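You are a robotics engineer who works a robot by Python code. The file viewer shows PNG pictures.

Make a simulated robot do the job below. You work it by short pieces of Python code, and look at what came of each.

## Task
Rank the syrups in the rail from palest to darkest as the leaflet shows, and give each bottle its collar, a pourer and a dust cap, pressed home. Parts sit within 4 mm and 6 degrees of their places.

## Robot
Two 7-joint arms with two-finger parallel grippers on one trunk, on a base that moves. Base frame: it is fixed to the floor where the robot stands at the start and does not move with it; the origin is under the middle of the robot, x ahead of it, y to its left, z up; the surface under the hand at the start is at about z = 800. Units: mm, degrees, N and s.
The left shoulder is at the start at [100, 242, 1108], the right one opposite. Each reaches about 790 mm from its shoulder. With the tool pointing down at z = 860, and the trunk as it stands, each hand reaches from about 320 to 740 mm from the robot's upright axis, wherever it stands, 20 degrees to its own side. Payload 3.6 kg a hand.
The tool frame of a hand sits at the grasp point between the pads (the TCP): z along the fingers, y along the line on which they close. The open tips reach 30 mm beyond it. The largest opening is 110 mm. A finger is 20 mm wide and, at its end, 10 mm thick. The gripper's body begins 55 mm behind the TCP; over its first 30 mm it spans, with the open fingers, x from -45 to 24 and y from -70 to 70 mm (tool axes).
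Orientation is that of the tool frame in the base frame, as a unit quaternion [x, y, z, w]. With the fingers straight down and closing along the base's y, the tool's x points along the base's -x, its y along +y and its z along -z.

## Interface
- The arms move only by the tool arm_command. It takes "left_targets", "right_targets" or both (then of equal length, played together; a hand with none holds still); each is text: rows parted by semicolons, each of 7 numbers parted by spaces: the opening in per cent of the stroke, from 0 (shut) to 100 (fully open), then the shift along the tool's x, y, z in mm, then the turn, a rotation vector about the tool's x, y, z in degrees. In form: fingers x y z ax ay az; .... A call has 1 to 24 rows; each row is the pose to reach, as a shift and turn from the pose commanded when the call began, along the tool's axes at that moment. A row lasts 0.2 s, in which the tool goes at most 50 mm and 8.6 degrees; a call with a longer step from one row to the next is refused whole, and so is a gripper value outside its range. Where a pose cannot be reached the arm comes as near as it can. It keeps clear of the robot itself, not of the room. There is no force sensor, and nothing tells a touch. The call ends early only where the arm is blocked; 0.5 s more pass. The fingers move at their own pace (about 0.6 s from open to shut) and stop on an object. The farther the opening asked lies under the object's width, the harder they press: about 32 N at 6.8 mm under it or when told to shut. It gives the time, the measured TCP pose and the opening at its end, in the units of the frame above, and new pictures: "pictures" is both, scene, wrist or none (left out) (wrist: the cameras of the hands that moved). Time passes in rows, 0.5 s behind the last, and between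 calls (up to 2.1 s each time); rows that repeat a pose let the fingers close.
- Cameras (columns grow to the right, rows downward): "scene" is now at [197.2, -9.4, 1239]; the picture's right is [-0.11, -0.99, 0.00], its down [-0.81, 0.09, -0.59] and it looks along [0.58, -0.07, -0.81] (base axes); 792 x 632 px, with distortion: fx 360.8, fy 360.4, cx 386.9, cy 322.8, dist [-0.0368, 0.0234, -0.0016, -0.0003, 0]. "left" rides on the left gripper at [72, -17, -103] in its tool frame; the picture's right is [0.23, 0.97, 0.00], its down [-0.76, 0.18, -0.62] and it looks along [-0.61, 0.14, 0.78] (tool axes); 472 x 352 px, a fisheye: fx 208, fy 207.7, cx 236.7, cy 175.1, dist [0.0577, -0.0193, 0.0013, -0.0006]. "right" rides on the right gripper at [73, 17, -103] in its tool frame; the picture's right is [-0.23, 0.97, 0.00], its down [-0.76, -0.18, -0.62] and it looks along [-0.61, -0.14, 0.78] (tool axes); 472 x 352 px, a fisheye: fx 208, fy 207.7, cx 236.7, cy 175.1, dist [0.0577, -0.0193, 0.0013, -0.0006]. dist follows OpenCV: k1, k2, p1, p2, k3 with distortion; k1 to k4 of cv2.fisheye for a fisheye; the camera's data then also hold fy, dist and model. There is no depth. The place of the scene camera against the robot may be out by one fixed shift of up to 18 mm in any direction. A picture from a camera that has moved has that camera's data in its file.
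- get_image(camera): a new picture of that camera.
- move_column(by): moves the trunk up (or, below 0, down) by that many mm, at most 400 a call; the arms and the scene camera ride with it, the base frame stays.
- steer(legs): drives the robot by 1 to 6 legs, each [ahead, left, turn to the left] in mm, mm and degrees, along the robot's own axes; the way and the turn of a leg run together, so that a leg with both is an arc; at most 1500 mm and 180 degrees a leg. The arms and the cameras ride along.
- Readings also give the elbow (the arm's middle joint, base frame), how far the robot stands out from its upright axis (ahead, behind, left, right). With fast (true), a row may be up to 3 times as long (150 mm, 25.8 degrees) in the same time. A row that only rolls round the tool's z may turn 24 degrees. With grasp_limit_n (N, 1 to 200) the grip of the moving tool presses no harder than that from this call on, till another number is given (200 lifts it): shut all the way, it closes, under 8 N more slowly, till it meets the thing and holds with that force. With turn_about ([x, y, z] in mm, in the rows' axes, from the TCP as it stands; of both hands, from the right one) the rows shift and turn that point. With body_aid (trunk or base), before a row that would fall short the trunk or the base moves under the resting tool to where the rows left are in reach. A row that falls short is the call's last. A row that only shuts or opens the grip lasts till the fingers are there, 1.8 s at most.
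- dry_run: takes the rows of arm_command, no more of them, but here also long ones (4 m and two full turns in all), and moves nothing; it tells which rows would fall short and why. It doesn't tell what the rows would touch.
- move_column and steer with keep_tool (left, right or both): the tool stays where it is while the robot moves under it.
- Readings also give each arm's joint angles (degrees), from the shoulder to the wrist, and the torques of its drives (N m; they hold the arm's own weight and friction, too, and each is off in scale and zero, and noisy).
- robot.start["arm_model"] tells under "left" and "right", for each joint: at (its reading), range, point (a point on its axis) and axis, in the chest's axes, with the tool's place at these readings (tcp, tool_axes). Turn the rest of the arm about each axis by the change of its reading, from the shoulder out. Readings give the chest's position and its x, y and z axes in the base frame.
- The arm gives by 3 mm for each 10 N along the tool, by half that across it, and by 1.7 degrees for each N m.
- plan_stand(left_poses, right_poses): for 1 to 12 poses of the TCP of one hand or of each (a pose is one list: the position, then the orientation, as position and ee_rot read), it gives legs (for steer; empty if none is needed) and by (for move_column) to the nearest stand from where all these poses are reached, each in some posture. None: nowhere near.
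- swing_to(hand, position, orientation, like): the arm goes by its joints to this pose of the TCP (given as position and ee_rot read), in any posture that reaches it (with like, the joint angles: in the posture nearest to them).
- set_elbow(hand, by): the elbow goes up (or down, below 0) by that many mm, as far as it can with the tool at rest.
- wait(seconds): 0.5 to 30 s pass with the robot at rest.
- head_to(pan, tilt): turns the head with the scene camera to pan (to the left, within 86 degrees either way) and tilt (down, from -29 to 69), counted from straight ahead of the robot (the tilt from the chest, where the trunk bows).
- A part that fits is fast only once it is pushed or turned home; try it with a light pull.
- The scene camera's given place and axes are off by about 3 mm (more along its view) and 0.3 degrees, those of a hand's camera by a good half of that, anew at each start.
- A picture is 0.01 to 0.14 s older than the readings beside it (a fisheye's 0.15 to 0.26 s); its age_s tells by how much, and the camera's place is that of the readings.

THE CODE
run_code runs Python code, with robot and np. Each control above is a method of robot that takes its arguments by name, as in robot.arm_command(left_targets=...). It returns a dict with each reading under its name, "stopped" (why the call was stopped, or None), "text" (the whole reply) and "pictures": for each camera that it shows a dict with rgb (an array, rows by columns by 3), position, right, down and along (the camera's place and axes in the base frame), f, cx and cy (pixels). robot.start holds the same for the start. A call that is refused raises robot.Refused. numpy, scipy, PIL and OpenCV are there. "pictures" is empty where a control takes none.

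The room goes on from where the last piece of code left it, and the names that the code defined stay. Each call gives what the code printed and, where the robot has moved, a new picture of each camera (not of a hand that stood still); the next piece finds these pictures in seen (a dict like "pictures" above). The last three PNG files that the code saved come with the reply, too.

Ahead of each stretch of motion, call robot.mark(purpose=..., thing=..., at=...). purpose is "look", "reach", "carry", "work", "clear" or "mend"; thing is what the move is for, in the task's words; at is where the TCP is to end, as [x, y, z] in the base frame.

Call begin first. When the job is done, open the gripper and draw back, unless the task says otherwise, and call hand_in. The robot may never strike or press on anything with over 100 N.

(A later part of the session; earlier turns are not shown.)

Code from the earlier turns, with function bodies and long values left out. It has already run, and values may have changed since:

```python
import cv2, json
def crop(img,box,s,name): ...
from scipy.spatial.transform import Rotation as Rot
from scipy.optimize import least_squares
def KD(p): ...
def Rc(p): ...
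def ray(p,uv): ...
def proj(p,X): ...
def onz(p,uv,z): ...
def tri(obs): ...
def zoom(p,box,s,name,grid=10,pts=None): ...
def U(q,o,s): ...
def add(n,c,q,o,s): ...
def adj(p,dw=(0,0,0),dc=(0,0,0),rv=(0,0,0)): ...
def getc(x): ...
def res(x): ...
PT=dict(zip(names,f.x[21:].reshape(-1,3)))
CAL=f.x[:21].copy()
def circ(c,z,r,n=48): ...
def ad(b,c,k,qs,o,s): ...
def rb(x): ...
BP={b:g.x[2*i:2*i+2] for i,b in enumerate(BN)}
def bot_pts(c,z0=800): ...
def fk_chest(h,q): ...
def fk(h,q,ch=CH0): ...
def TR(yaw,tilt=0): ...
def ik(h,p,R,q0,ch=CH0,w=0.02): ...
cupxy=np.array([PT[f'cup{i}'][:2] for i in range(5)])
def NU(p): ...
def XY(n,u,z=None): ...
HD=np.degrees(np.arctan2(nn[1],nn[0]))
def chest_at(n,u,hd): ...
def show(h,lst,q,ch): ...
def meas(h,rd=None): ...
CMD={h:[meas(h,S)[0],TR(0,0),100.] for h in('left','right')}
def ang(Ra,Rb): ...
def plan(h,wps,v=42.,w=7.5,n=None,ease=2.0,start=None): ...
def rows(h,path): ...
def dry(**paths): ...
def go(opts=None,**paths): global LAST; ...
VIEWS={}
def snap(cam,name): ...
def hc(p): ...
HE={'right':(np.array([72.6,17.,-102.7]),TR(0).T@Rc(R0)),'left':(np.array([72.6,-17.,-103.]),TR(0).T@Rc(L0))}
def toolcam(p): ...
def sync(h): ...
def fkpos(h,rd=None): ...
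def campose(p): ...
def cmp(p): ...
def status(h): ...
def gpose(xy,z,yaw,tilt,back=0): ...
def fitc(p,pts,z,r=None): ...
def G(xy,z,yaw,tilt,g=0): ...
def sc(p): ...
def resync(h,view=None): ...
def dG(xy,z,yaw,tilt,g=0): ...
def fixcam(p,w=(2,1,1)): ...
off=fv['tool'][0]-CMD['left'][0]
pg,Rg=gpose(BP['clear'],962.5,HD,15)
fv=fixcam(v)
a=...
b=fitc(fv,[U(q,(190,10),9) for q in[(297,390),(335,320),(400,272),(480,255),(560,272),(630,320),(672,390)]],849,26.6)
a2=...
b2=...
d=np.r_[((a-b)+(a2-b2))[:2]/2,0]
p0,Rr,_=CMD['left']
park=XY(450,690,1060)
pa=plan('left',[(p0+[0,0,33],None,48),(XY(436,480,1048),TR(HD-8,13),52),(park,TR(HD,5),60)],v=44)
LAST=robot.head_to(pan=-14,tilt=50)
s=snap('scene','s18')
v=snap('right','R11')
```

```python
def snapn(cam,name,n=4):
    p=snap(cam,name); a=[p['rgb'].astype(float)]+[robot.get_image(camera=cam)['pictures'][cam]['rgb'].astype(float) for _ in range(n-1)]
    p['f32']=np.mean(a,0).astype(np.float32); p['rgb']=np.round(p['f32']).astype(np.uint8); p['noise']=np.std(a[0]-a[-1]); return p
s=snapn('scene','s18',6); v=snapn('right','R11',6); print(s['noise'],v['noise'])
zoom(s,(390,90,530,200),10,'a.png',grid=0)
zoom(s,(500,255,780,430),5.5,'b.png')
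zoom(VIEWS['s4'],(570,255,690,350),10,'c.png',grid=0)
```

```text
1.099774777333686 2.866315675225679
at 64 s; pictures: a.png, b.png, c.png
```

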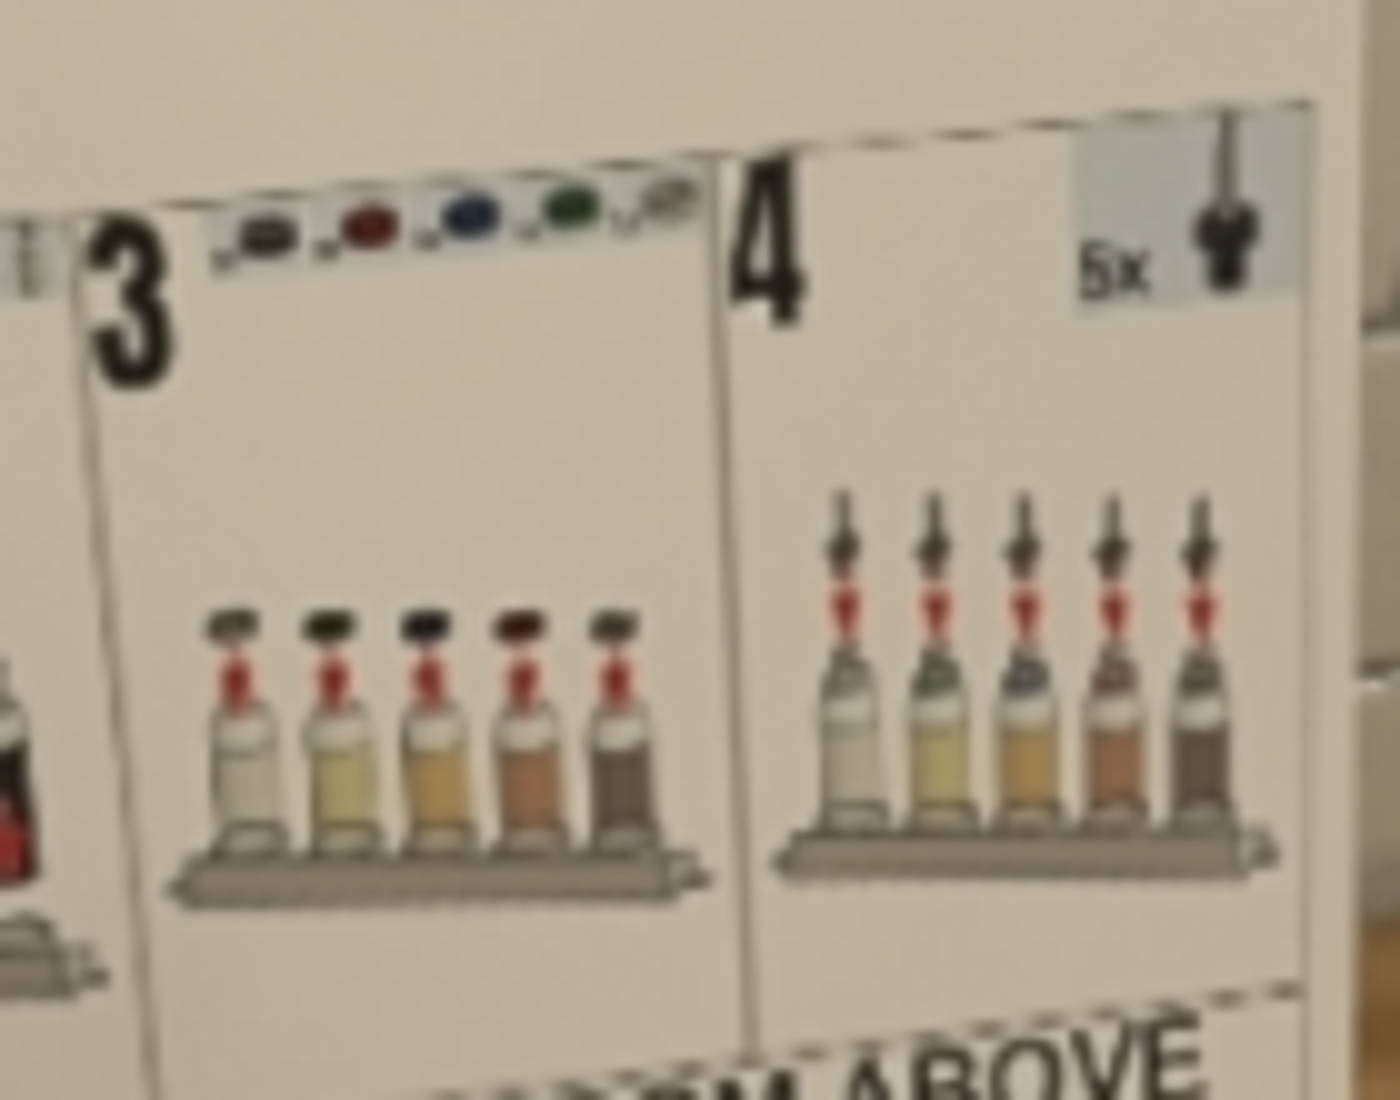

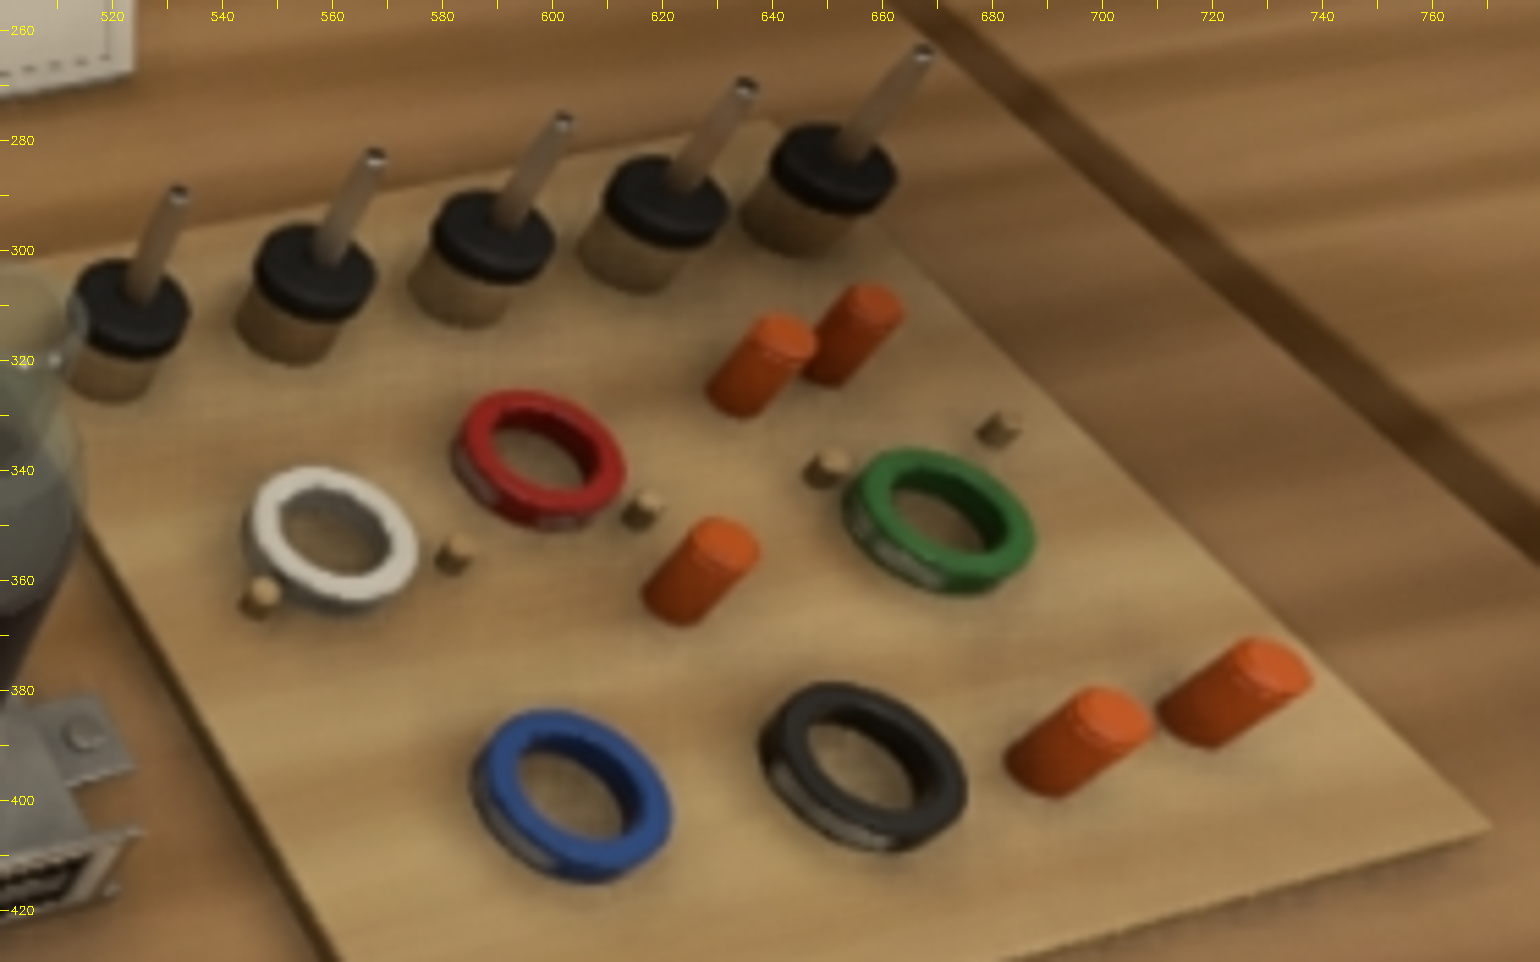

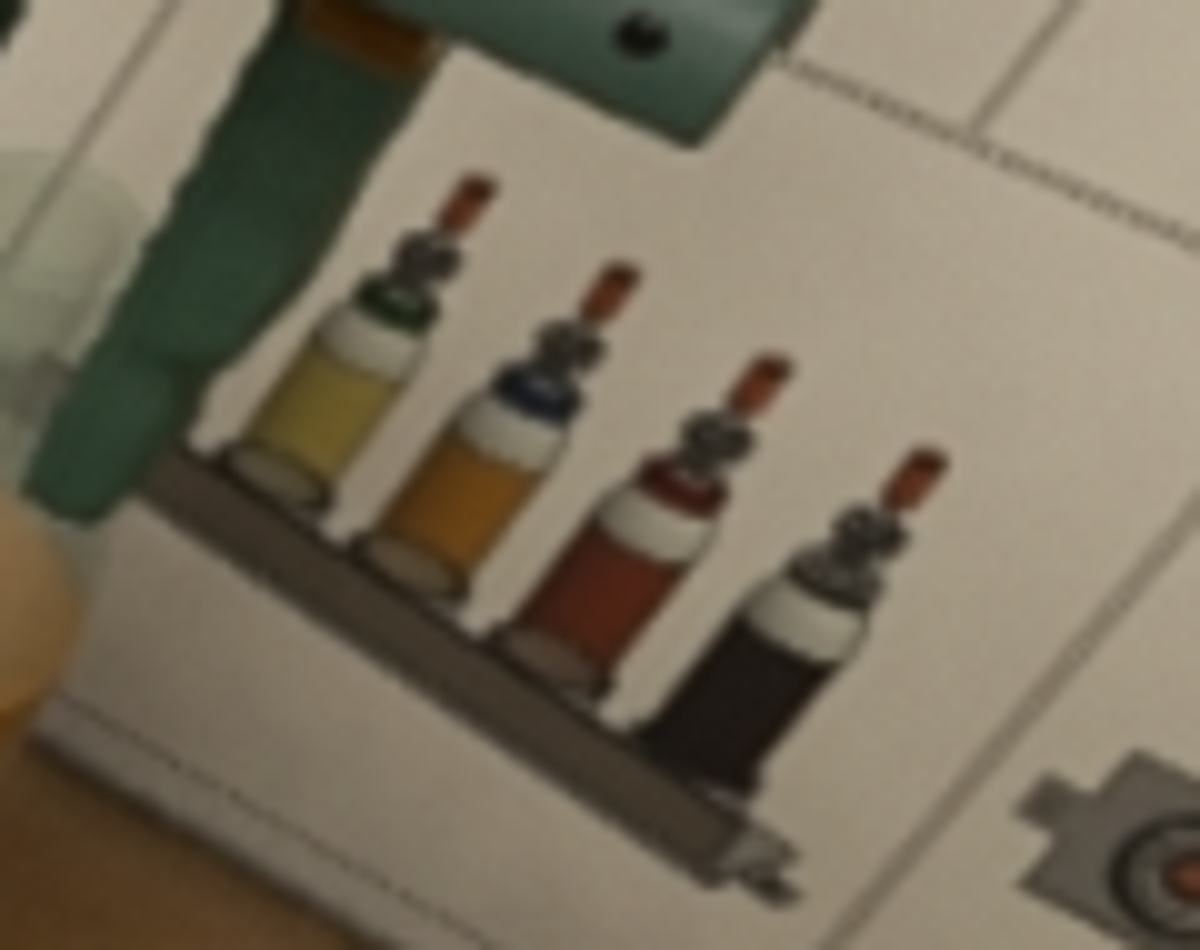

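```python
from scipy.ndimage import map_coordinates
from scipy.spatial import ConvexHull
import time
for k in('s0','s1','s2'): VIEWS[k]['cam']='scene'; VIEWS[k]['rd']={'robot x, y, heading':[-2.6,3.3,0.]}
def toolpose(p,w=(2,1,1)):
    h=p['cam']; ps=[fkpos(h,p['rd']),meas(h,p['rd']),campose(p)]
    return np.average([a for a,_ in ps],axis=0,weights=w),Rot.from_matrix([b for _,b in ps]).mean(weights=(1,.5,2)).as_matrix()
def base_view(p):
    if p['cam']=='scene': return p
    if '_b' not in p:
        t,R=toolpose(p); q={k:v for k,v in p.items()}; h=p['cam']
        q['position']=t+R@HE[h][0]; q['right'],q['down'],q['along']=(R@HE[h][1]).T; q['tool']=(t,R); p['_b']=q
    return p['_b']
def view(p,cal=None,e=None):
    cal=CAL if cal is None else cal; b=base_view(p)
    if p['cam']=='scene': q=adj(b,Rot.from_euler('z',p['rd']['robot x, y, heading'][2],degrees=True).apply(cal[0:3]),cal[3:6],cal[6:9])
    else:
        o=9 if p['cam']=='right' else 15; q=adj(b,(0,0,0),cal[o:o+3],cal[o+3:o+6])
    if e is not None: q=adj(q,e[:3],(0,0,0),e[3:])
    return q
def samp(p,uv):
    im=p.get('f32'); im=p['rgb'].astype(np.float32) if im is None else im
    return np.stack([map_coordinates(im[...,c],[uv[...,1],uv[...,0]],order=3 if False else 1,mode='nearest') for c in range(3)],-1)
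from scipy.ndimage import gaussian_filter1d
def edge(p,uv,nr,win=2.5,mode='edge'):
    t=np.arange(-win-1.5,win+1.51,.1); tg=np.c_[-nr[:,1],nr[:,0]]
    pr=np.mean([samp(p,uv[:,None]+nr[:,None]*t[None,:,None]+tg[:,None]*o) for o in(-.7,0,.7)],0)
    if mode=='edge': g=np.linalg.norm(gaussian_filter1d(pr,6,axis=1,order=1,mode='nearest'),axis=2)*10
    else: g=-gaussian_filter1d(pr.mean(2),7,axis=1,order=2,mode='nearest')*100
    gi=g[:,15:-15]; i=gi.argmax(1); ok=(i>0)&(i<gi.shape[1]-1)
    return t[15:-15][i],gi.max(1)*ok,pr
def outline(q,c,levels,n=40,inner=False):
    """silhouette samples of a solid of revolution: returns angle, level index, uv, normal"""
    a=np.linspace(0,2*np.pi,n,endpoint=False); out=[]
    UV=[proj(q,circ(c,z,r,n)) for z,r in levels]
    polys=[proj(q,circ(c,z,r,120)).astype(np.float32) for z,r in levels]
    for li,uv in enumerate(UV):
        tg=np.roll(uv,-1,0)-np.roll(uv,1,0); nr=np.c_[tg[:,1],-tg[:,0]]; nr/=np.linalg.norm(nr,axis=1)[:,None]
        nr*=np.sign(np.sum(nr*(uv-uv.mean(0)),1))[:,None]
        for j in range(n):
            if inner: ok=all(cv2.pointPolygonTest(pl,tuple(map(float,uv[j])),True)>-.05 for k,pl in enumerate(polys) if k!=li)
            else: ok=all(((pl-uv[j])@nr[j]).max()<.05 for k,pl in enumerate(polys) if k!=li)
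            if ok: out.append((a[j],li,*uv[j],*nr[j]))
    return np.array(out).reshape(-1,6)
SH=dict(zb=808.,zr=818.,ro=21.5,ri=15.,zc=836.,rc=8.,zf0=830.,zf1=838.,rf=15.5,zcup=838.,rcup=31.)
OBJ={}
for k in('white','red','blue','black','green'): OBJ['r_'+k]=PT[k][:2].copy()
for i in range(5): OBJ[f'cap{i}']=PT[f'cap{i}'][:2].copy(); OBJ[f'pour{i}']=PT[f'tip{i}'][:2].copy(); OBJ[f'cup{i}']=cupxy[i].copy()
def feats(n):
    if n[:2]=='r_': return [([('zb','ro'),('zr','ro')],False,'edge'),([('zb','ri'),('zr','ri')],True,'edge')]
    if n[:3]=='cap': return [([('zb','rc'),('zc','rc')],False,'edge')]
    if n[:4]=='pour': return [([('zf0','rf'),('zf1','rf')],False,'edge')]
    return [([('zcup','rcup')],False,'ridge')]
def model_pts(q,objs=None):
    return np.vstack([outline(q,OBJ[n],[(SH[a],SH[b]) for a,b in lv],30,inn)[:,2:4] for n in (objs or OBJ) for lv,inn,md in feats(n)])
zoom(s,(500,255,780,430),5.5,'a.png',pts=model_pts(view(s)))
zoom(v,(160,0,380,190),6,'b.png',pts=model_pts(view(v)))
zoom(VIEWS['R9'],(0,0,472,352),3,'c.png',pts=model_pts(view(VIEWS['R9'])))
```

```text
at 64 s; pictures: a.png, b.png, c.png
```

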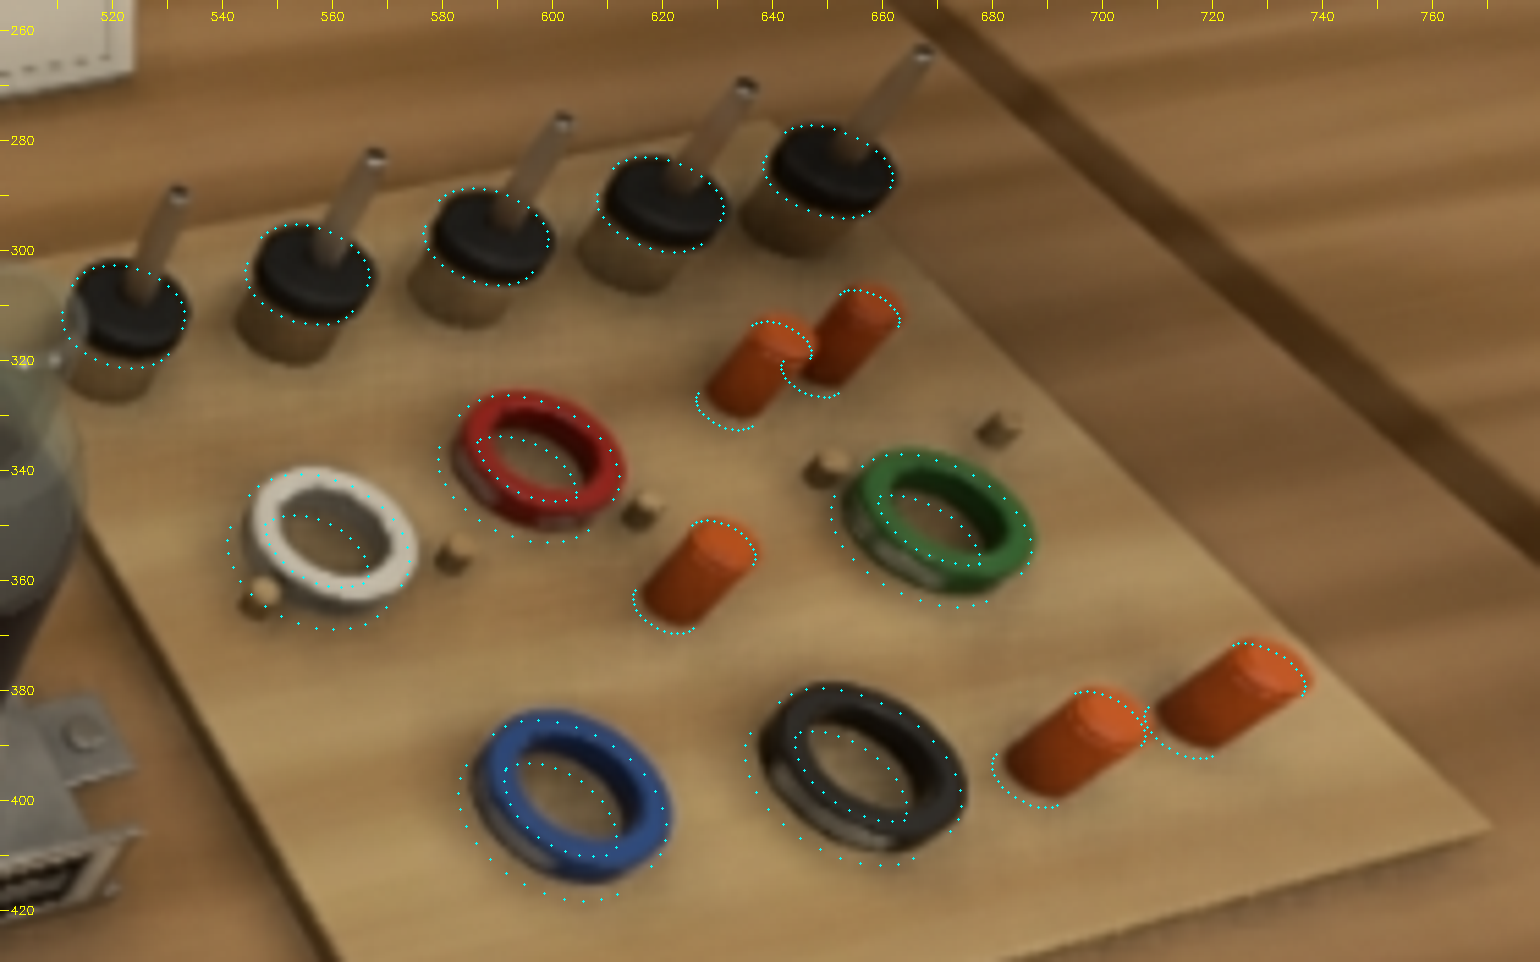

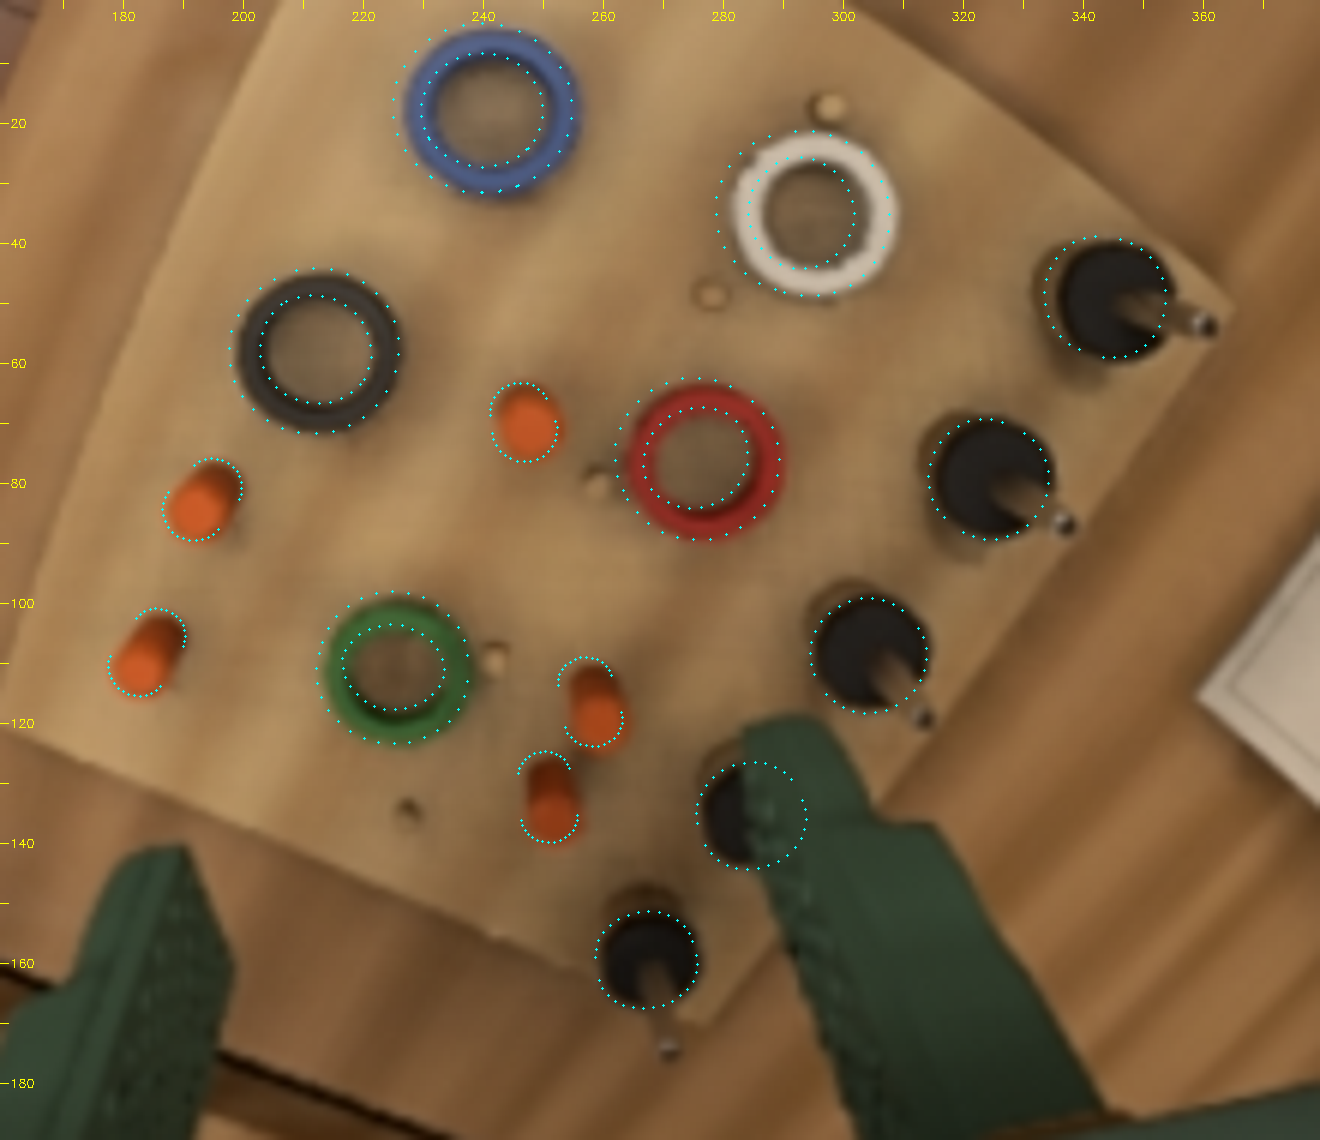

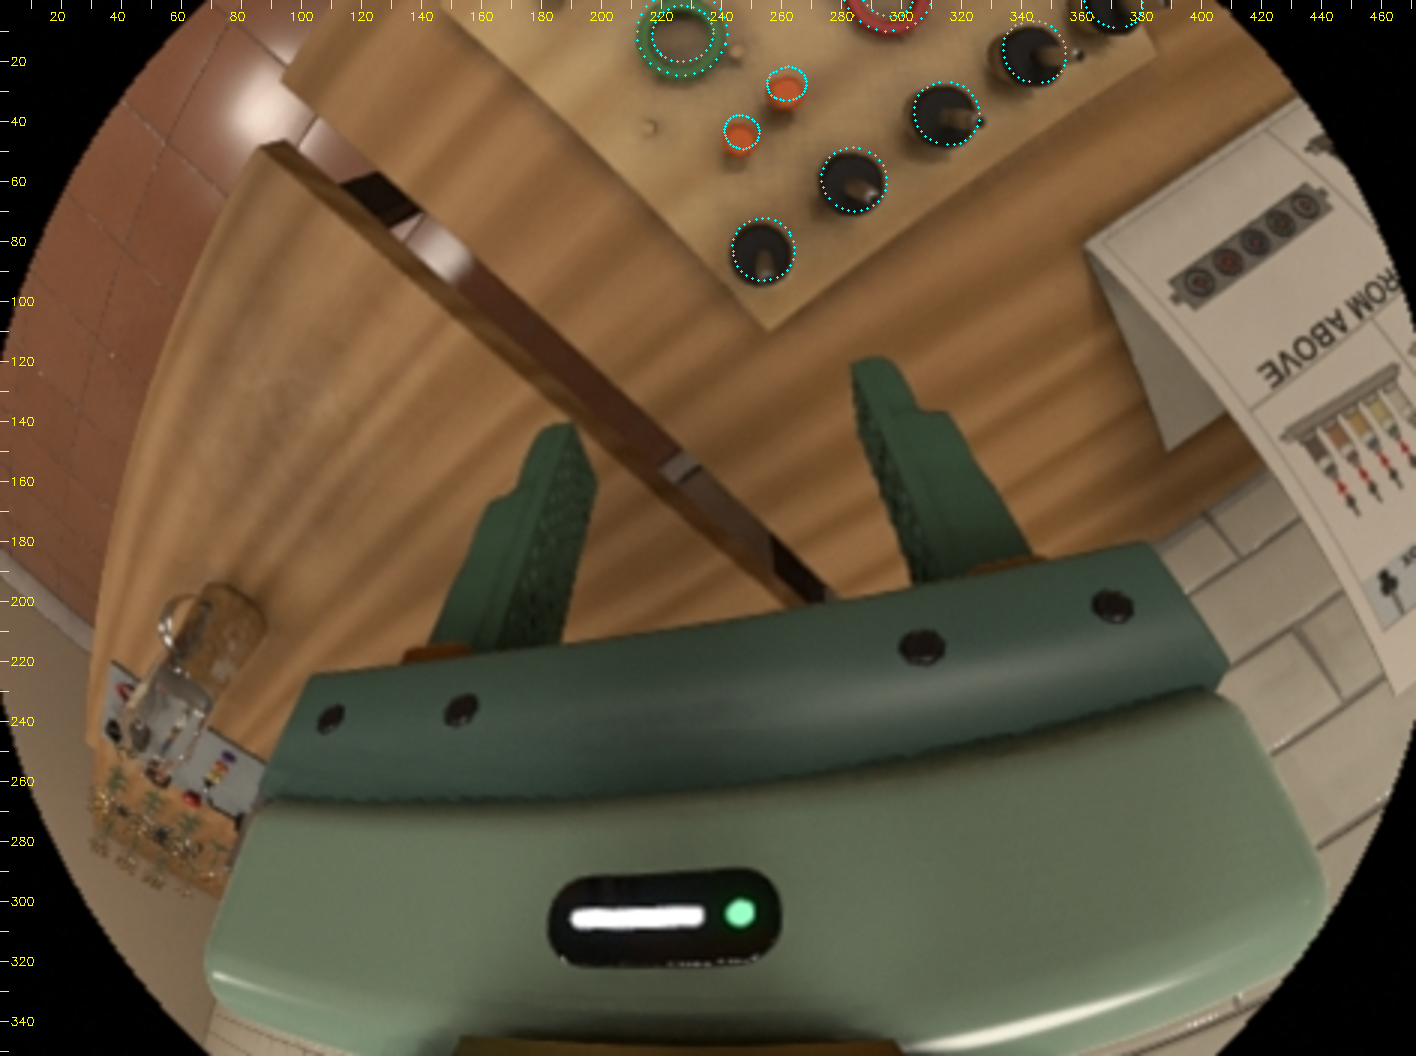

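```python
SH.update(zb=810.,zr=818.5,ro=20.3,ri=14.5,zc=837.,rc=7.5,zf0=831.,zf1=838.,rf=15.)
board=[n for n in OBJ if n[:3]!='cup']; cups=[f'cup{i}' for i in range(5)]
VIS={'s0':board+cups,'s1':board,'s2':['r_white','r_blue','r_red','pour0','pour1']+cups,'s11':['cup0','cup1','cup4'],'s18':[n for n in board if n!='pour0'],
'R0':board+cups,'R1':board+cups[2:],'R2':board+cups[2:],'R3':board+['cup0','cup1','cup3','cup4'],'R4':board+['cup0','cup1','cup3','cup4'],'R7':board+['cup0','cup1','cup4'],'R8':board+['cup0','cup1','cup4'],'R9':board,'R10':board,'R11':board,
'L0':['cup0','cup2','cup3','cup4'],'L1':cups[:4],'L2':['cup0'],'L4':board,'L5':board,'L7':['cup0'],'L8':['cup0']}
VE={k:np.zeros(6) for k in VIS}
def okpix(p,uv):
    H,W=p['rgb'].shape[:2]; m=(uv[:,0]>4)&(uv[:,0]<W-5)&(uv[:,1]>4)&(uv[:,1]<H-5)
    if p['cam']!='scene':
        m&=np.hypot(uv[:,0]-236,uv[:,1]-175)<228
        px=samp(p,uv); 
        m&=~((uv[:,1]>112)&(uv[:,0]>85)&(uv[:,0]<400)&(cv2.dilate(((p['rgb'][...,1].astype(int)-p['rgb'][...,0])>2).astype(np.uint8),np.ones((9,9)))[np.clip(uv[:,1].astype(int),0,H-1),np.clip(uv[:,0].astype(int),0,W-1)]>0))
    return m
def collect(win):
    D={}
    for k,objs in VIS.items():
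        p=VIEWS[k]; q=view(p,CAL,VE[k]); rowsk=[]
        for n in objs:
            for lv,inn,md in feats(n):
                o=outline(q,OBJ[n],[(SH[a],SH[b]) for a,b in lv],24 if n[:3]!='cup' else 36,inn)
                if not len(o): continue
                o=o[okpix(p,o[:,2:4])]
                if not len(o): continue
                t,gm,_=edge(p,o[:,2:4],o[:,4:6],win,md)
                for oo,tt,gg in zip(o,t,gm):
                    if gg>(6 if md=='edge' else 3):
                        a,b=lv[int(oo[1])]; rowsk.append((list(OBJ).index(n),list(SH).index(a),list(SH).index(b),oo[0],*(oo[2:4]+tt*oo[4:6]),*oo[4:6]))
        D[k]=np.array(rowsk)
    return D
sigC=np.array([10]*3+[2,2,3]+[.25]*3+([1.5]*3+[.18]*3)*2)
def BA(D):
    global CAL
    no,ns=len(OBJ),len(SH); ks=list(D)
    def unpack(x): return x[:21],x[21:21+2*no].reshape(-1,2),x[21+2*no:21+2*no+ns],x[21+2*no+ns:].reshape(-1,6)
    def rs(x):
        cal,xy,sh,ve=unpack(x); o=[cal/sigC]
        for k,e in zip(ks,ve):
            d=D[k]; p=VIEWS[k]; q=view(p,cal,e); r=sh[d[:,2].astype(int)]
            X=np.c_[xy[d[:,0].astype(int)]+np.c_[np.cos(d[:,3]),np.sin(d[:,3])]*r[:,None],sh[d[:,1].astype(int)]]
            rr=np.sum((proj(q,X)-d[:,4:6])*d[:,6:8],1)
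            rr=np.sign(rr)*np.sqrt(np.log1p((rr/.35)**2))*.35/.6
            o+= [rr,e/(np.array([.6]*3+[.08]*3) if p['cam']!='scene' else np.array([.8]*3+[.08]*3))]
        return np.concatenate(o)
    x0=np.r_[CAL,np.concatenate(list(OBJ.values())),list(SH.values()),np.concatenate([VE[k] for k in ks])]
    f=least_squares(rs,x0,max_nfev=8,x_scale='jac'); cal,xy,sh,ve=unpack(f.x); CAL=cal.copy()
    for n,a in zip(OBJ,xy): OBJ[n]=a.copy()
    for n,a in zip(SH,sh): SH[n]=float(a)
    for k,e in zip(ks,ve): VE[k]=e.copy()
    sd=np.sqrt(np.diag(np.linalg.inv(f.jac.T@f.jac))); return f,sd
t0=time.time()
for win in(3,2,1.5):
    D=collect(win); f,sd=BA(D); print(win,f.cost,sum(len(d) for d in D.values()),time.time()-t0)
print(np.c_[CAL.reshape(-1,3),sd[:21].reshape(-1,3)]); print({k:round(a,2) for k,a in SH.items()})
for k in VE: print(k,VE[k],len(D[k]))
for n in OBJ: print(n,OBJ[n],NU(OBJ[n]))
```

```text
3 991.4058946555455 7313 22.737436294555664
2 643.0024324763325 7400 52.04087424278259
1.5 551.315339562257 7385 76.86806464195251
[[ 7.61 -0.82  4.98  0.94  0.98  2.33]
 [-0.3  -0.66  3.87  0.86  1.53  1.69]
 [-0.18  0.05  0.02  0.07  0.07  0.06]
 [-0.83  0.26 -0.49  0.54  0.7   0.68]
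 [ 0.07 -0.02  0.    0.06  0.05  0.05]
 [ 1.19  0.18 -0.24  0.68  0.82  0.72]
 [-0.27  0.14  0.04  0.08  0.09  0.07]]
{'zb': 810.03, 'zr': 820.13, 'ro': 20.89, 'ri': 14.15, 'zc': 837.52, 'rc': 7.68, 'zf0': 830.81, 'zf1': 838.17, 'rf': 15.65, 'zcup': 838.73, 'rcup': 30.96}
s0 [-0.3  -1.15  0.45 -0.01  0.01  0.  ] 629
s1 [ 0.09 -0.64 -0.15 -0.01  0.07  0.02] 445
s2 [ 0.07 -0.82  0.17  0.01  0.05 -0.02] 334
s11 [ 0.72  0.83 -0.43  0.02 -0.1  -0.02] 99
s18 [ 0.41  1.53 -0.01 -0.03 -0.01  0.02] 414
R0 [ 0.1  -0.42  0.27 -0.01 -0.02 -0.  ] 641
R1 [ 0.09 -0.12 -0.48  0.01  0.01 -0.01] 402
R2 [-0.29 -0.23 -0.55  0.03 -0.    0.02] 319
R3 [ 0.13 -0.69  0.65 -0.05 -0.08  0.03] 520
R4 [-0.29 -0.15 -0.52  0.02 -0.01 -0.  ] 510
R7 [-0.19 -0.45  0.74 -0.03 -0.04 -0.04] 444
R8 [-0.41  0.56  0.93  0.   -0.01 -0.08] 433
R9 [ 0.29  1.62 -0.09  0.13  0.15 -0.01] 200
R10 [ 0.62 -0.18 -0.25 -0.05  0.04  0.05] 435
R11 [-0.05 -0.3  -0.72 -0.04 -0.04  0.04] 433
L0 [-0.29  0.31  0.41  0.   -0.02  0.01] 138
L1 [ 0.17  0.57  0.02 -0.04  0.05 -0.01] 124
L2 [ 0.44  0.32 -0.35 -0.04  0.07  0.02] 32
L4 [-0.26 -0.03  0.24 -0.01 -0.02  0.01] 384
L5 [-0.09 -0.02  0.    0.   -0.    0.02] 377
L7 [-0.28 -0.36 -0.08  0.01 -0.03 -0.02] 36
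L8 [-0.25 -0.29 -0.24  0.02 -0.02 -0.02] 36
r_white [ 428.54 -212.32] [476.41 -41.98]
r_red [ 412.5  -282.26] [ 486.89 -112.97]
r_blue [ 346.45 -198.76] [395.  -59.2]
r_black [ 309.29 -264.43] [ 384.27 -133.88]
r_green [ 337.   -352.47] [ 442.09 -205.82]
cap0 [ 364.15 -275.8 ] [ 439.5  -124.53]
pour0 [ 506.77 -214.78] [550.18 -15.83]
cup0 [577.61 256.04] [445.   448.52]
cap1 [ 393.6  -353.75] [ 495.28 -186.44]
pour1 [ 485.57 -268.9 ] [550.11 -73.96]
cup1 [546.71 176.94] [444.96 363.6 ]
cap2 [ 385.5  -384.88] [ 499.05 -218.38]
pour2 [ 464.46 -323.04] [ 550.12 -132.07]
cup2 [515.92  97.86] [445.03 278.73]
cap3 [ 282.62 -304.39] [ 373.95 -180.8 ]
pour3 [ 443.27 -377.25] [ 550.09 -190.27]
cup3 [485.05  18.71] [445.05 193.78]
cap4 [ 267.25 -349.54] [ 376.05 -228.46]
pour4 [ 422.17 -431.29] [ 550.09 -248.28]
cup4 [454.05 -60.61] [445.02 108.62]
at 64 s; pictures: none, as the robot has not moved
```

```python
cupxy=np.array([OBJ[f'cup{i}'] for i in range(5)])
PEG=[XY(464.5,-15.8-58.1*i) for i in range(5)]
def clearance(c,yaw,g,present,ztip):
    R=TR(yaw); best=99
    obs=[(p,3.8,819) for p in PEG]+[(OBJ[n],21 if n[:2]=='r_' else 7.8 if n[:3]=='cap' else 15.7,820 if n[:2]=='r_' else 838) for n in present]+[(OBJ[n],4,880) for n in present if n[:4]=='pour']
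    for p,r,zt in obs:
        if zt<ztip-1: continue
        th=10 if zt<ztip+20 else 20
        d=R[:2,:2].T@(p-c); dx=max(abs(d[0])-(10.5 if th==10 else 12),0); dy=max(g/2-abs(d[1]),abs(d[1])-g/2-th,0); best=min(best,np.hypot(dx,dy)-r)
    return best
chN=(np.array(LAST['chest position']),np.array(LAST['chest axes']).T); qN=np.array(LAST['right_joint angles'])
present=list(board); yaws=np.arange(0,-135,-10); print('yaw      ',yaws)
for n in['r_white','r_green','r_blue','r_red','r_black']:
    present.remove(n); print(n.ljust(9),np.array([clearance(OBJ[n],HD+y,54,present,812) for y in yaws]).round().astype(int))
    print('   j7    ',np.array([ik('right',np.r_[OBJ[n],860],TR(HD+y),qN,chN)[0][6] for y in yaws[::2]]).round().astype(int))
for n in[f'pour{i}' for i in range(5)]:
    present.remove(n); print(n.ljust(9),np.array([clearance(OBJ[n],HD+y,44,present,830) for y in yaws]).round().astype(int))
    print('   j7    ',np.array([ik('right',np.r_[OBJ[n],900],TR(HD+y),qN,chN)[0][6] for y in yaws[::2]]).round().astype(int))
for n in[f'cap{i}' for i in range(5)]:
    present.remove(n); print(n.ljust(9),np.array([clearance(OBJ[n],HD+y,28,present,820) for y in yaws]).round().astype(int))
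zoom(s,(100,290,330,450),6.5,'a.png',pts=proj(view(s,CAL,VE['s18']),np.vstack([np.vstack([circ(c,982,13),circ(c,923,26.3)]) for c in cupxy])))
zoom(s,(300,290,530,450),6.5,'b.png',pts=proj(view(s,CAL,VE['s18']),np.vstack([np.vstack([circ(c,982,13),circ(c,923,26.3)]) for c in cupxy])))
```

```text
yaw       [   0  -10  -20  -30  -40  -50  -60  -70  -80  -90 -100 -110 -120 -130]
r_white   [-2 -4 -4 -4 -3  2  7 12 15 15 13  8  3 -2]
   j7     [-160 -142 -122 -102  -83  -63  -44]
r_green   [ 9  8  3 -1 -3 -4 -4 -3 -1  2  3  3  2  7]
   j7     [-172 -172 -152 -132 -112  -92  -72]
r_blue    [17 17 16 16 19 23 29 32 29 29 30 30 25 23]
   j7     [-159 -139 -120 -100  -80  -60  -40]
r_red     [ 8  6  0 -4 -4 -4 -6 -6 -6 -7  0  3  2  3]
   j7     [-172 -155 -135 -116  -96  -76  -56]
r_black   [-8 -7 -7 -5  2  9  2  0  1  0  1  8 16 23]
   j7     [-172 -159 -139 -120 -100  -80  -60]
pour0     [10 10  9 10 14 19 24 28 33 37 33 28 24 19]
   j7     [-166 -149 -130 -111  -92  -74  -55]
pour1     [10 10  9 10 14 19 24 28 33 37 33 28 24 19]
   j7     [-172 -157 -138 -119 -100  -80  -61]
pour2     [11 10  9 10 14 19 24 29 33 37 33 29 24 19]
   j7     [-172 -166 -148 -128 -109  -89  -70]
pour3     [10  9  9 10 14 17 17 14 14 15 15 14 14 17]
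   j7     [-172 -172 -158 -138 -119  -99  -79]
pour4     [33 37 41 45 42 37 33 28 23 19 18 18 19 19]
   j7     [-172 -172 -168 -150 -130 -110  -90]
cap0      [12 15 16 13 10  7  5  1 -3 -3 -2 -2 -2 -4]
cap1      [ 0 -1 -2  1  5  3  1  2  3  3  2  1  4  4]
cap2      [21 18 16 16 17 18 17 16 16 17 15 15 16 17]
cap3      [16 15 14 14 17 20 24 27 30 31 28 26 22 18]
cap4      [74 72 69 67 66 65 63 61 61 61 63 62 61 61]
at 64 s; pictures: a.png, b.png
```

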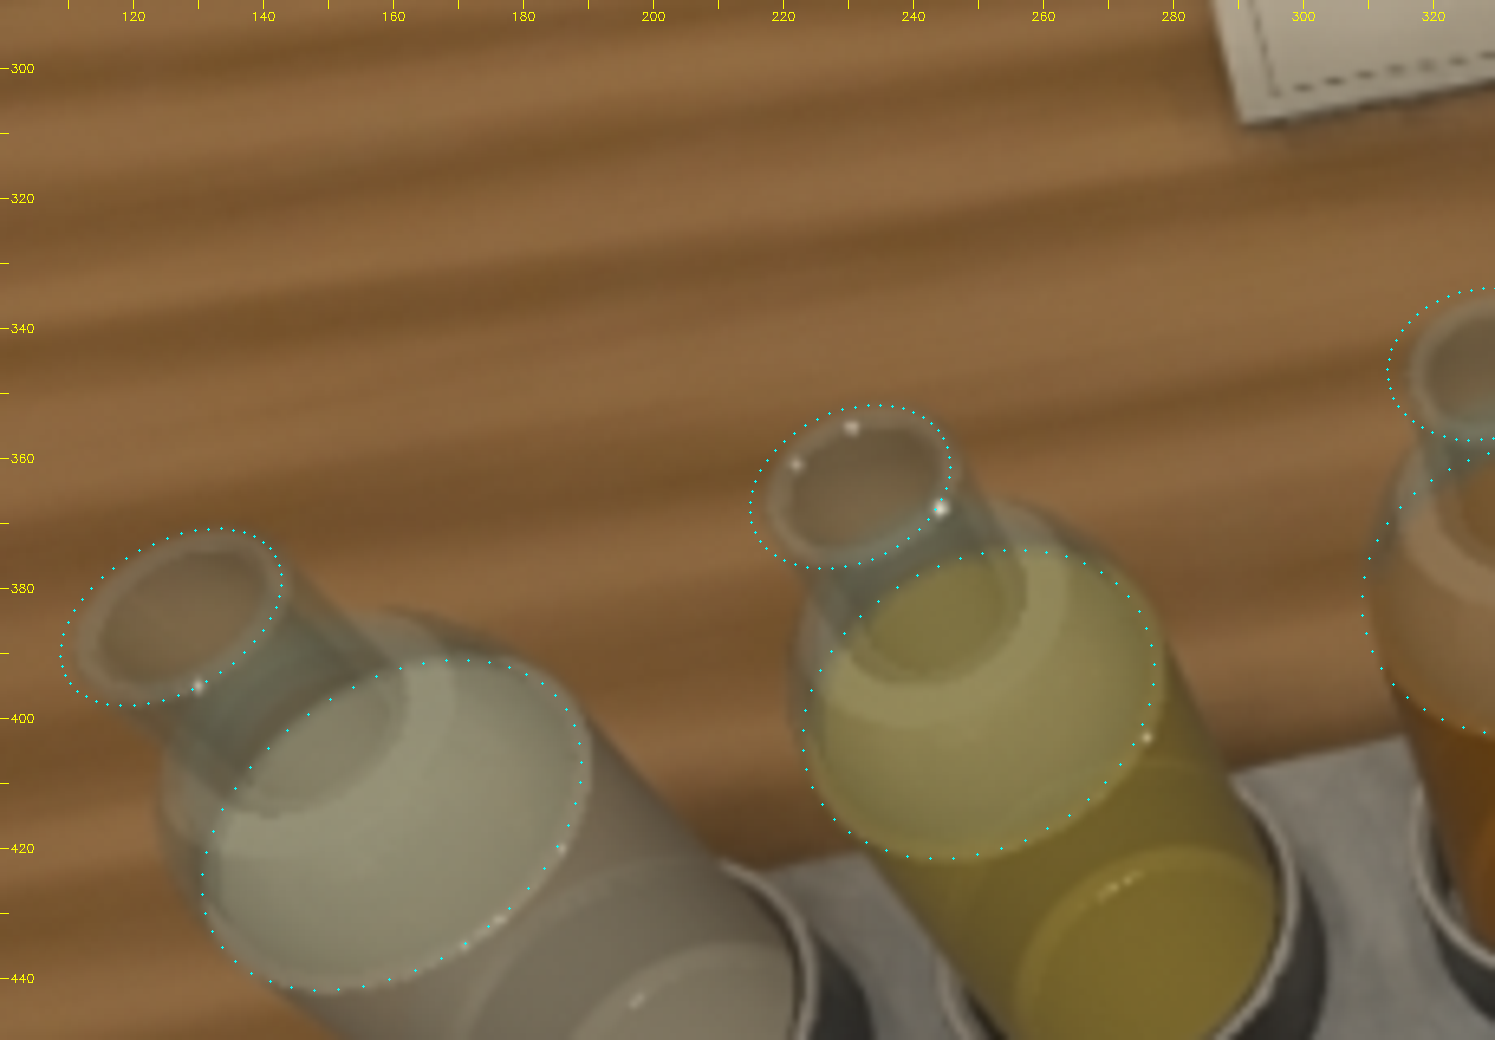

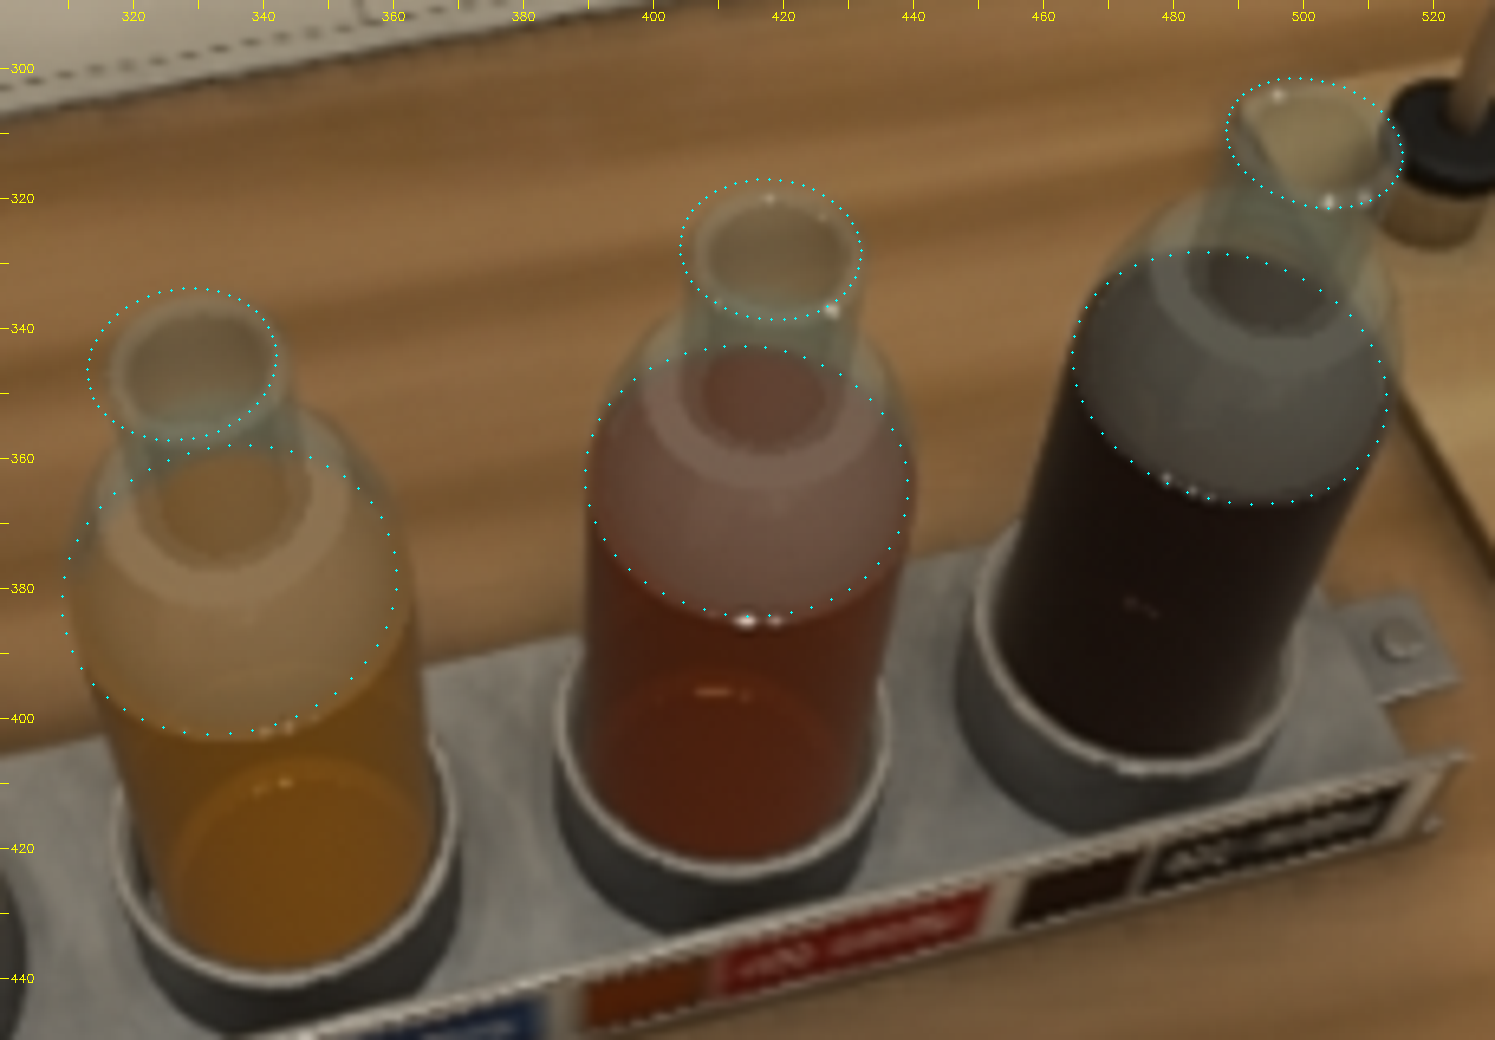

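```python
def edges_of(p,q,c,levels,inn=False,md='edge',win=2,n=36,thr=None,keep=None):
    o=outline(q,c,levels,n,inn)
    if len(o): o=o[okpix(p,o[:,2:4])]
    if keep is not None and len(o): o=o[keep(o)]
    if not len(o): return np.zeros((0,7))
    t,gm,_=edge(p,o[:,2:4],o[:,4:6],win,md); m=gm>(thr or (6 if md=='edge' else 3))
    return np.c_[o[:,:2],o[:,2:4]+t[:,None]*o[:,4:6],o[:,4:6],gm][m]
def rob(rr,c=.35,sg=.6): return np.sign(rr)*np.sqrt(np.log1p((rr/c)**2))*c/sg
def near(q,c,lim=100):
    a0=np.arctan2(*(q['position'][:2]-c)[::-1]); return lambda o:np.abs((o[:,0]-a0+np.pi)%(2*np.pi)-np.pi)<np.radians(lim)
def far(q,c,lim=100):
    a0=np.arctan2(*(c-q['position'][:2])[::-1]); return lambda o:np.abs((o[:,0]-a0+np.pi)%(2*np.pi)-np.pi)<np.radians(lim)
ONBOARD=list(board)
def refine(name,objs=None,verbose=True):
    p=VIEWS[name]; e=np.zeros(6); objs=(ONBOARD+cups) if objs is None else objs
    for win in(3,2,1.5):
        q=view(p,CAL,e); X=[];M=[]
        for n in objs:
            for lv,inn,md in feats(n):
                L=[(SH[a],SH[b]) for a,b in lv]
                o=edges_of(p,q,OBJ[n],L,inn,md,win,24 if n[:3]!='cup' else 60,keep=near(q,OBJ[n],85) if n[:3]=='cup' else None)
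                if len(o):
                    zr=np.array(L)[o[:,1].astype(int)]; X.append(np.c_[OBJ[n]+np.c_[np.cos(o[:,0]),np.sin(o[:,0])]*zr[:,1:],zr[:,0]]); M.append(o[:,2:6])
        X=np.vstack(X);M=np.vstack(M)
        f=least_squares(lambda e:np.r_[rob(np.sum((proj(view(p,CAL,e),X)-M[:,:2])*M[:,2:],1)),e/np.array([.7]*3+[.07]*3)],e); e=f.x
    VE[name]=e; rr=np.sum((proj(view(p,CAL,e),X)-M[:,:2])*M[:,2:],1)
    if verbose: print(name,'pose fix',e,'n',len(X),'med',np.median(abs(rr)).round(2))
    return view(p,CAL,e)
def V(name): return view(VIEWS[name],CAL,VE.get(name))
BV={'s18':[0,1,2,3,4],'s11':[2,3],'s13':[2,3],'s15':[2,3,4],'s16':[1,2,3],'s10':[2,3],'R7':[2],'R8':[2],'L4':[2,3],'L5':[2,3],'L7':[2,3],'L8':[2,3],'L10':[1,2],'L11':[1,2],'L12':[0]}
for k in BV:
    if k not in VE: refine(k,cups+(board if k=='s10' else []))
NK=cupxy.copy()+np.array([[-.4,-.6],[-.5,-1.5],[-1.3,-1.8],[-1,-.5],[0,0]]); BS=dict(zl=923.,rl=26.3,zt=981.5,rn=12.8,rni=10.2)
for win in(2.5,1.5,1.2):
    Dd=[]
    for k,ids in BV.items():
        p=VIEWS[k];q=V(k)
        for i in ids:
            for a,b,kp in(('zl','rl',near(q,NK[i],120)),('zt','rn',far(q,NK[i],80)),('zt','rni',None)):
                o=edges_of(p,q,NK[i],[(BS[a],BS[b])],win=win if a=='zl' else min(win,1.5),thr=2,keep=kp)
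                if len(o): Dd.append((q,i,list(BS).index(a),list(BS).index(b),o))
    def rs(x):
        return np.concatenate([rob(np.sum((proj(q,np.c_[x[2*i:2*i+2]+np.c_[np.cos(o[:,0]),np.sin(o[:,0])]*x[10+b],np.full(len(o),x[10+a])])-o[:,2:4])*o[:,4:6],1)) for q,i,a,b,o in Dd])
    f=least_squares(rs,np.r_[NK.ravel(),list(BS.values())],max_nfev=15); NK=f.x[:10].reshape(5,2); BS=dict(zip(BS,f.x[10:]))
    print(f.cost,len(f.fun),{k:round(a,2) for k,a in BS.items()},(NK-cupxy).ravel())
def neck_pts(c): return np.vstack([circ(c,BS['zt'],BS['rn'],30),circ(c,BS['zt'],BS['rni'],30),circ(c,BS['zl'],BS['rl'])])
zoom(s,(100,290,530,450),3.6,'a.png',pts=proj(V('s18'),np.vstack([neck_pts(c) for c in NK])))
zoom(VIEWS['L4'],(270,10,472,140),7,'b.png',pts=proj(V('L4'),np.vstack([neck_pts(c) for c in NK[:4]])))
zoom(VIEWS['L10'],(20,20,220,150),7,'c.png',pts=proj(V('L10'),np.vstack([neck_pts(c) for c in NK[1:]])))
```

```text
s13 pose fix [ 0.82  0.92 -0.69  0.04 -0.08  0.01] n 141 med 0.1
s15 pose fix [ 0.81  0.94 -0.5   0.05 -0.08  0.03] n 122 med 0.1
s16 pose fix [ 0.82  0.95 -0.62  0.05 -0.08  0.02] n 141 med 0.1
s10 pose fix [ 0.41 -0.56 -0.02 -0.04  0.08 -0.01] n 305 med 0.1
L10 pose fix [ 0.18 -0.16 -1.19  0.01 -0.01  0.07] n 109 med 0.1
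L11 pose fix [ 0.28 -0.52  0.15 -0.01 -0.05  0.02] n 106 med 0.1
L12 pose fix [-0.43  0.68 -0.6   0.03  0.03  0.06] n 45 med 0.11
331.0467026736625 1873 {'zl': np.float64(923.34), 'rl': np.float64(26.95), 'zt': np.float64(981.67), 'rn': np.float64(12.56), 'rni': np.float64(9.81)} [-0.38 -0.93 -0.52 -1.09 -1.64 -1.13 -1.26  0.17  0.21 -0.09]
284.8099392395446 1884 {'zl': np.float64(923.51), 'rl': np.float64(26.97), 'zt': np.float64(981.63), 'rn': np.float64(12.59), 'rni': np.float64(9.67)} [-0.36 -0.94 -0.55 -1.08 -1.68 -0.97 -1.27  0.38  0.17  0.02]
239.5254058818303 1846 {'zl': np.float64(923.53), 'rl': np.float64(26.96), 'zt': np.float64(981.63), 'rn': np.float64(12.63), 'rni': np.float64(9.64)} [-0.35 -0.94 -0.56 -1.08 -1.68 -0.93 -1.26  0.41  0.14  0.01]
at 64 s; pictures: a.png, b.png, c.png
```

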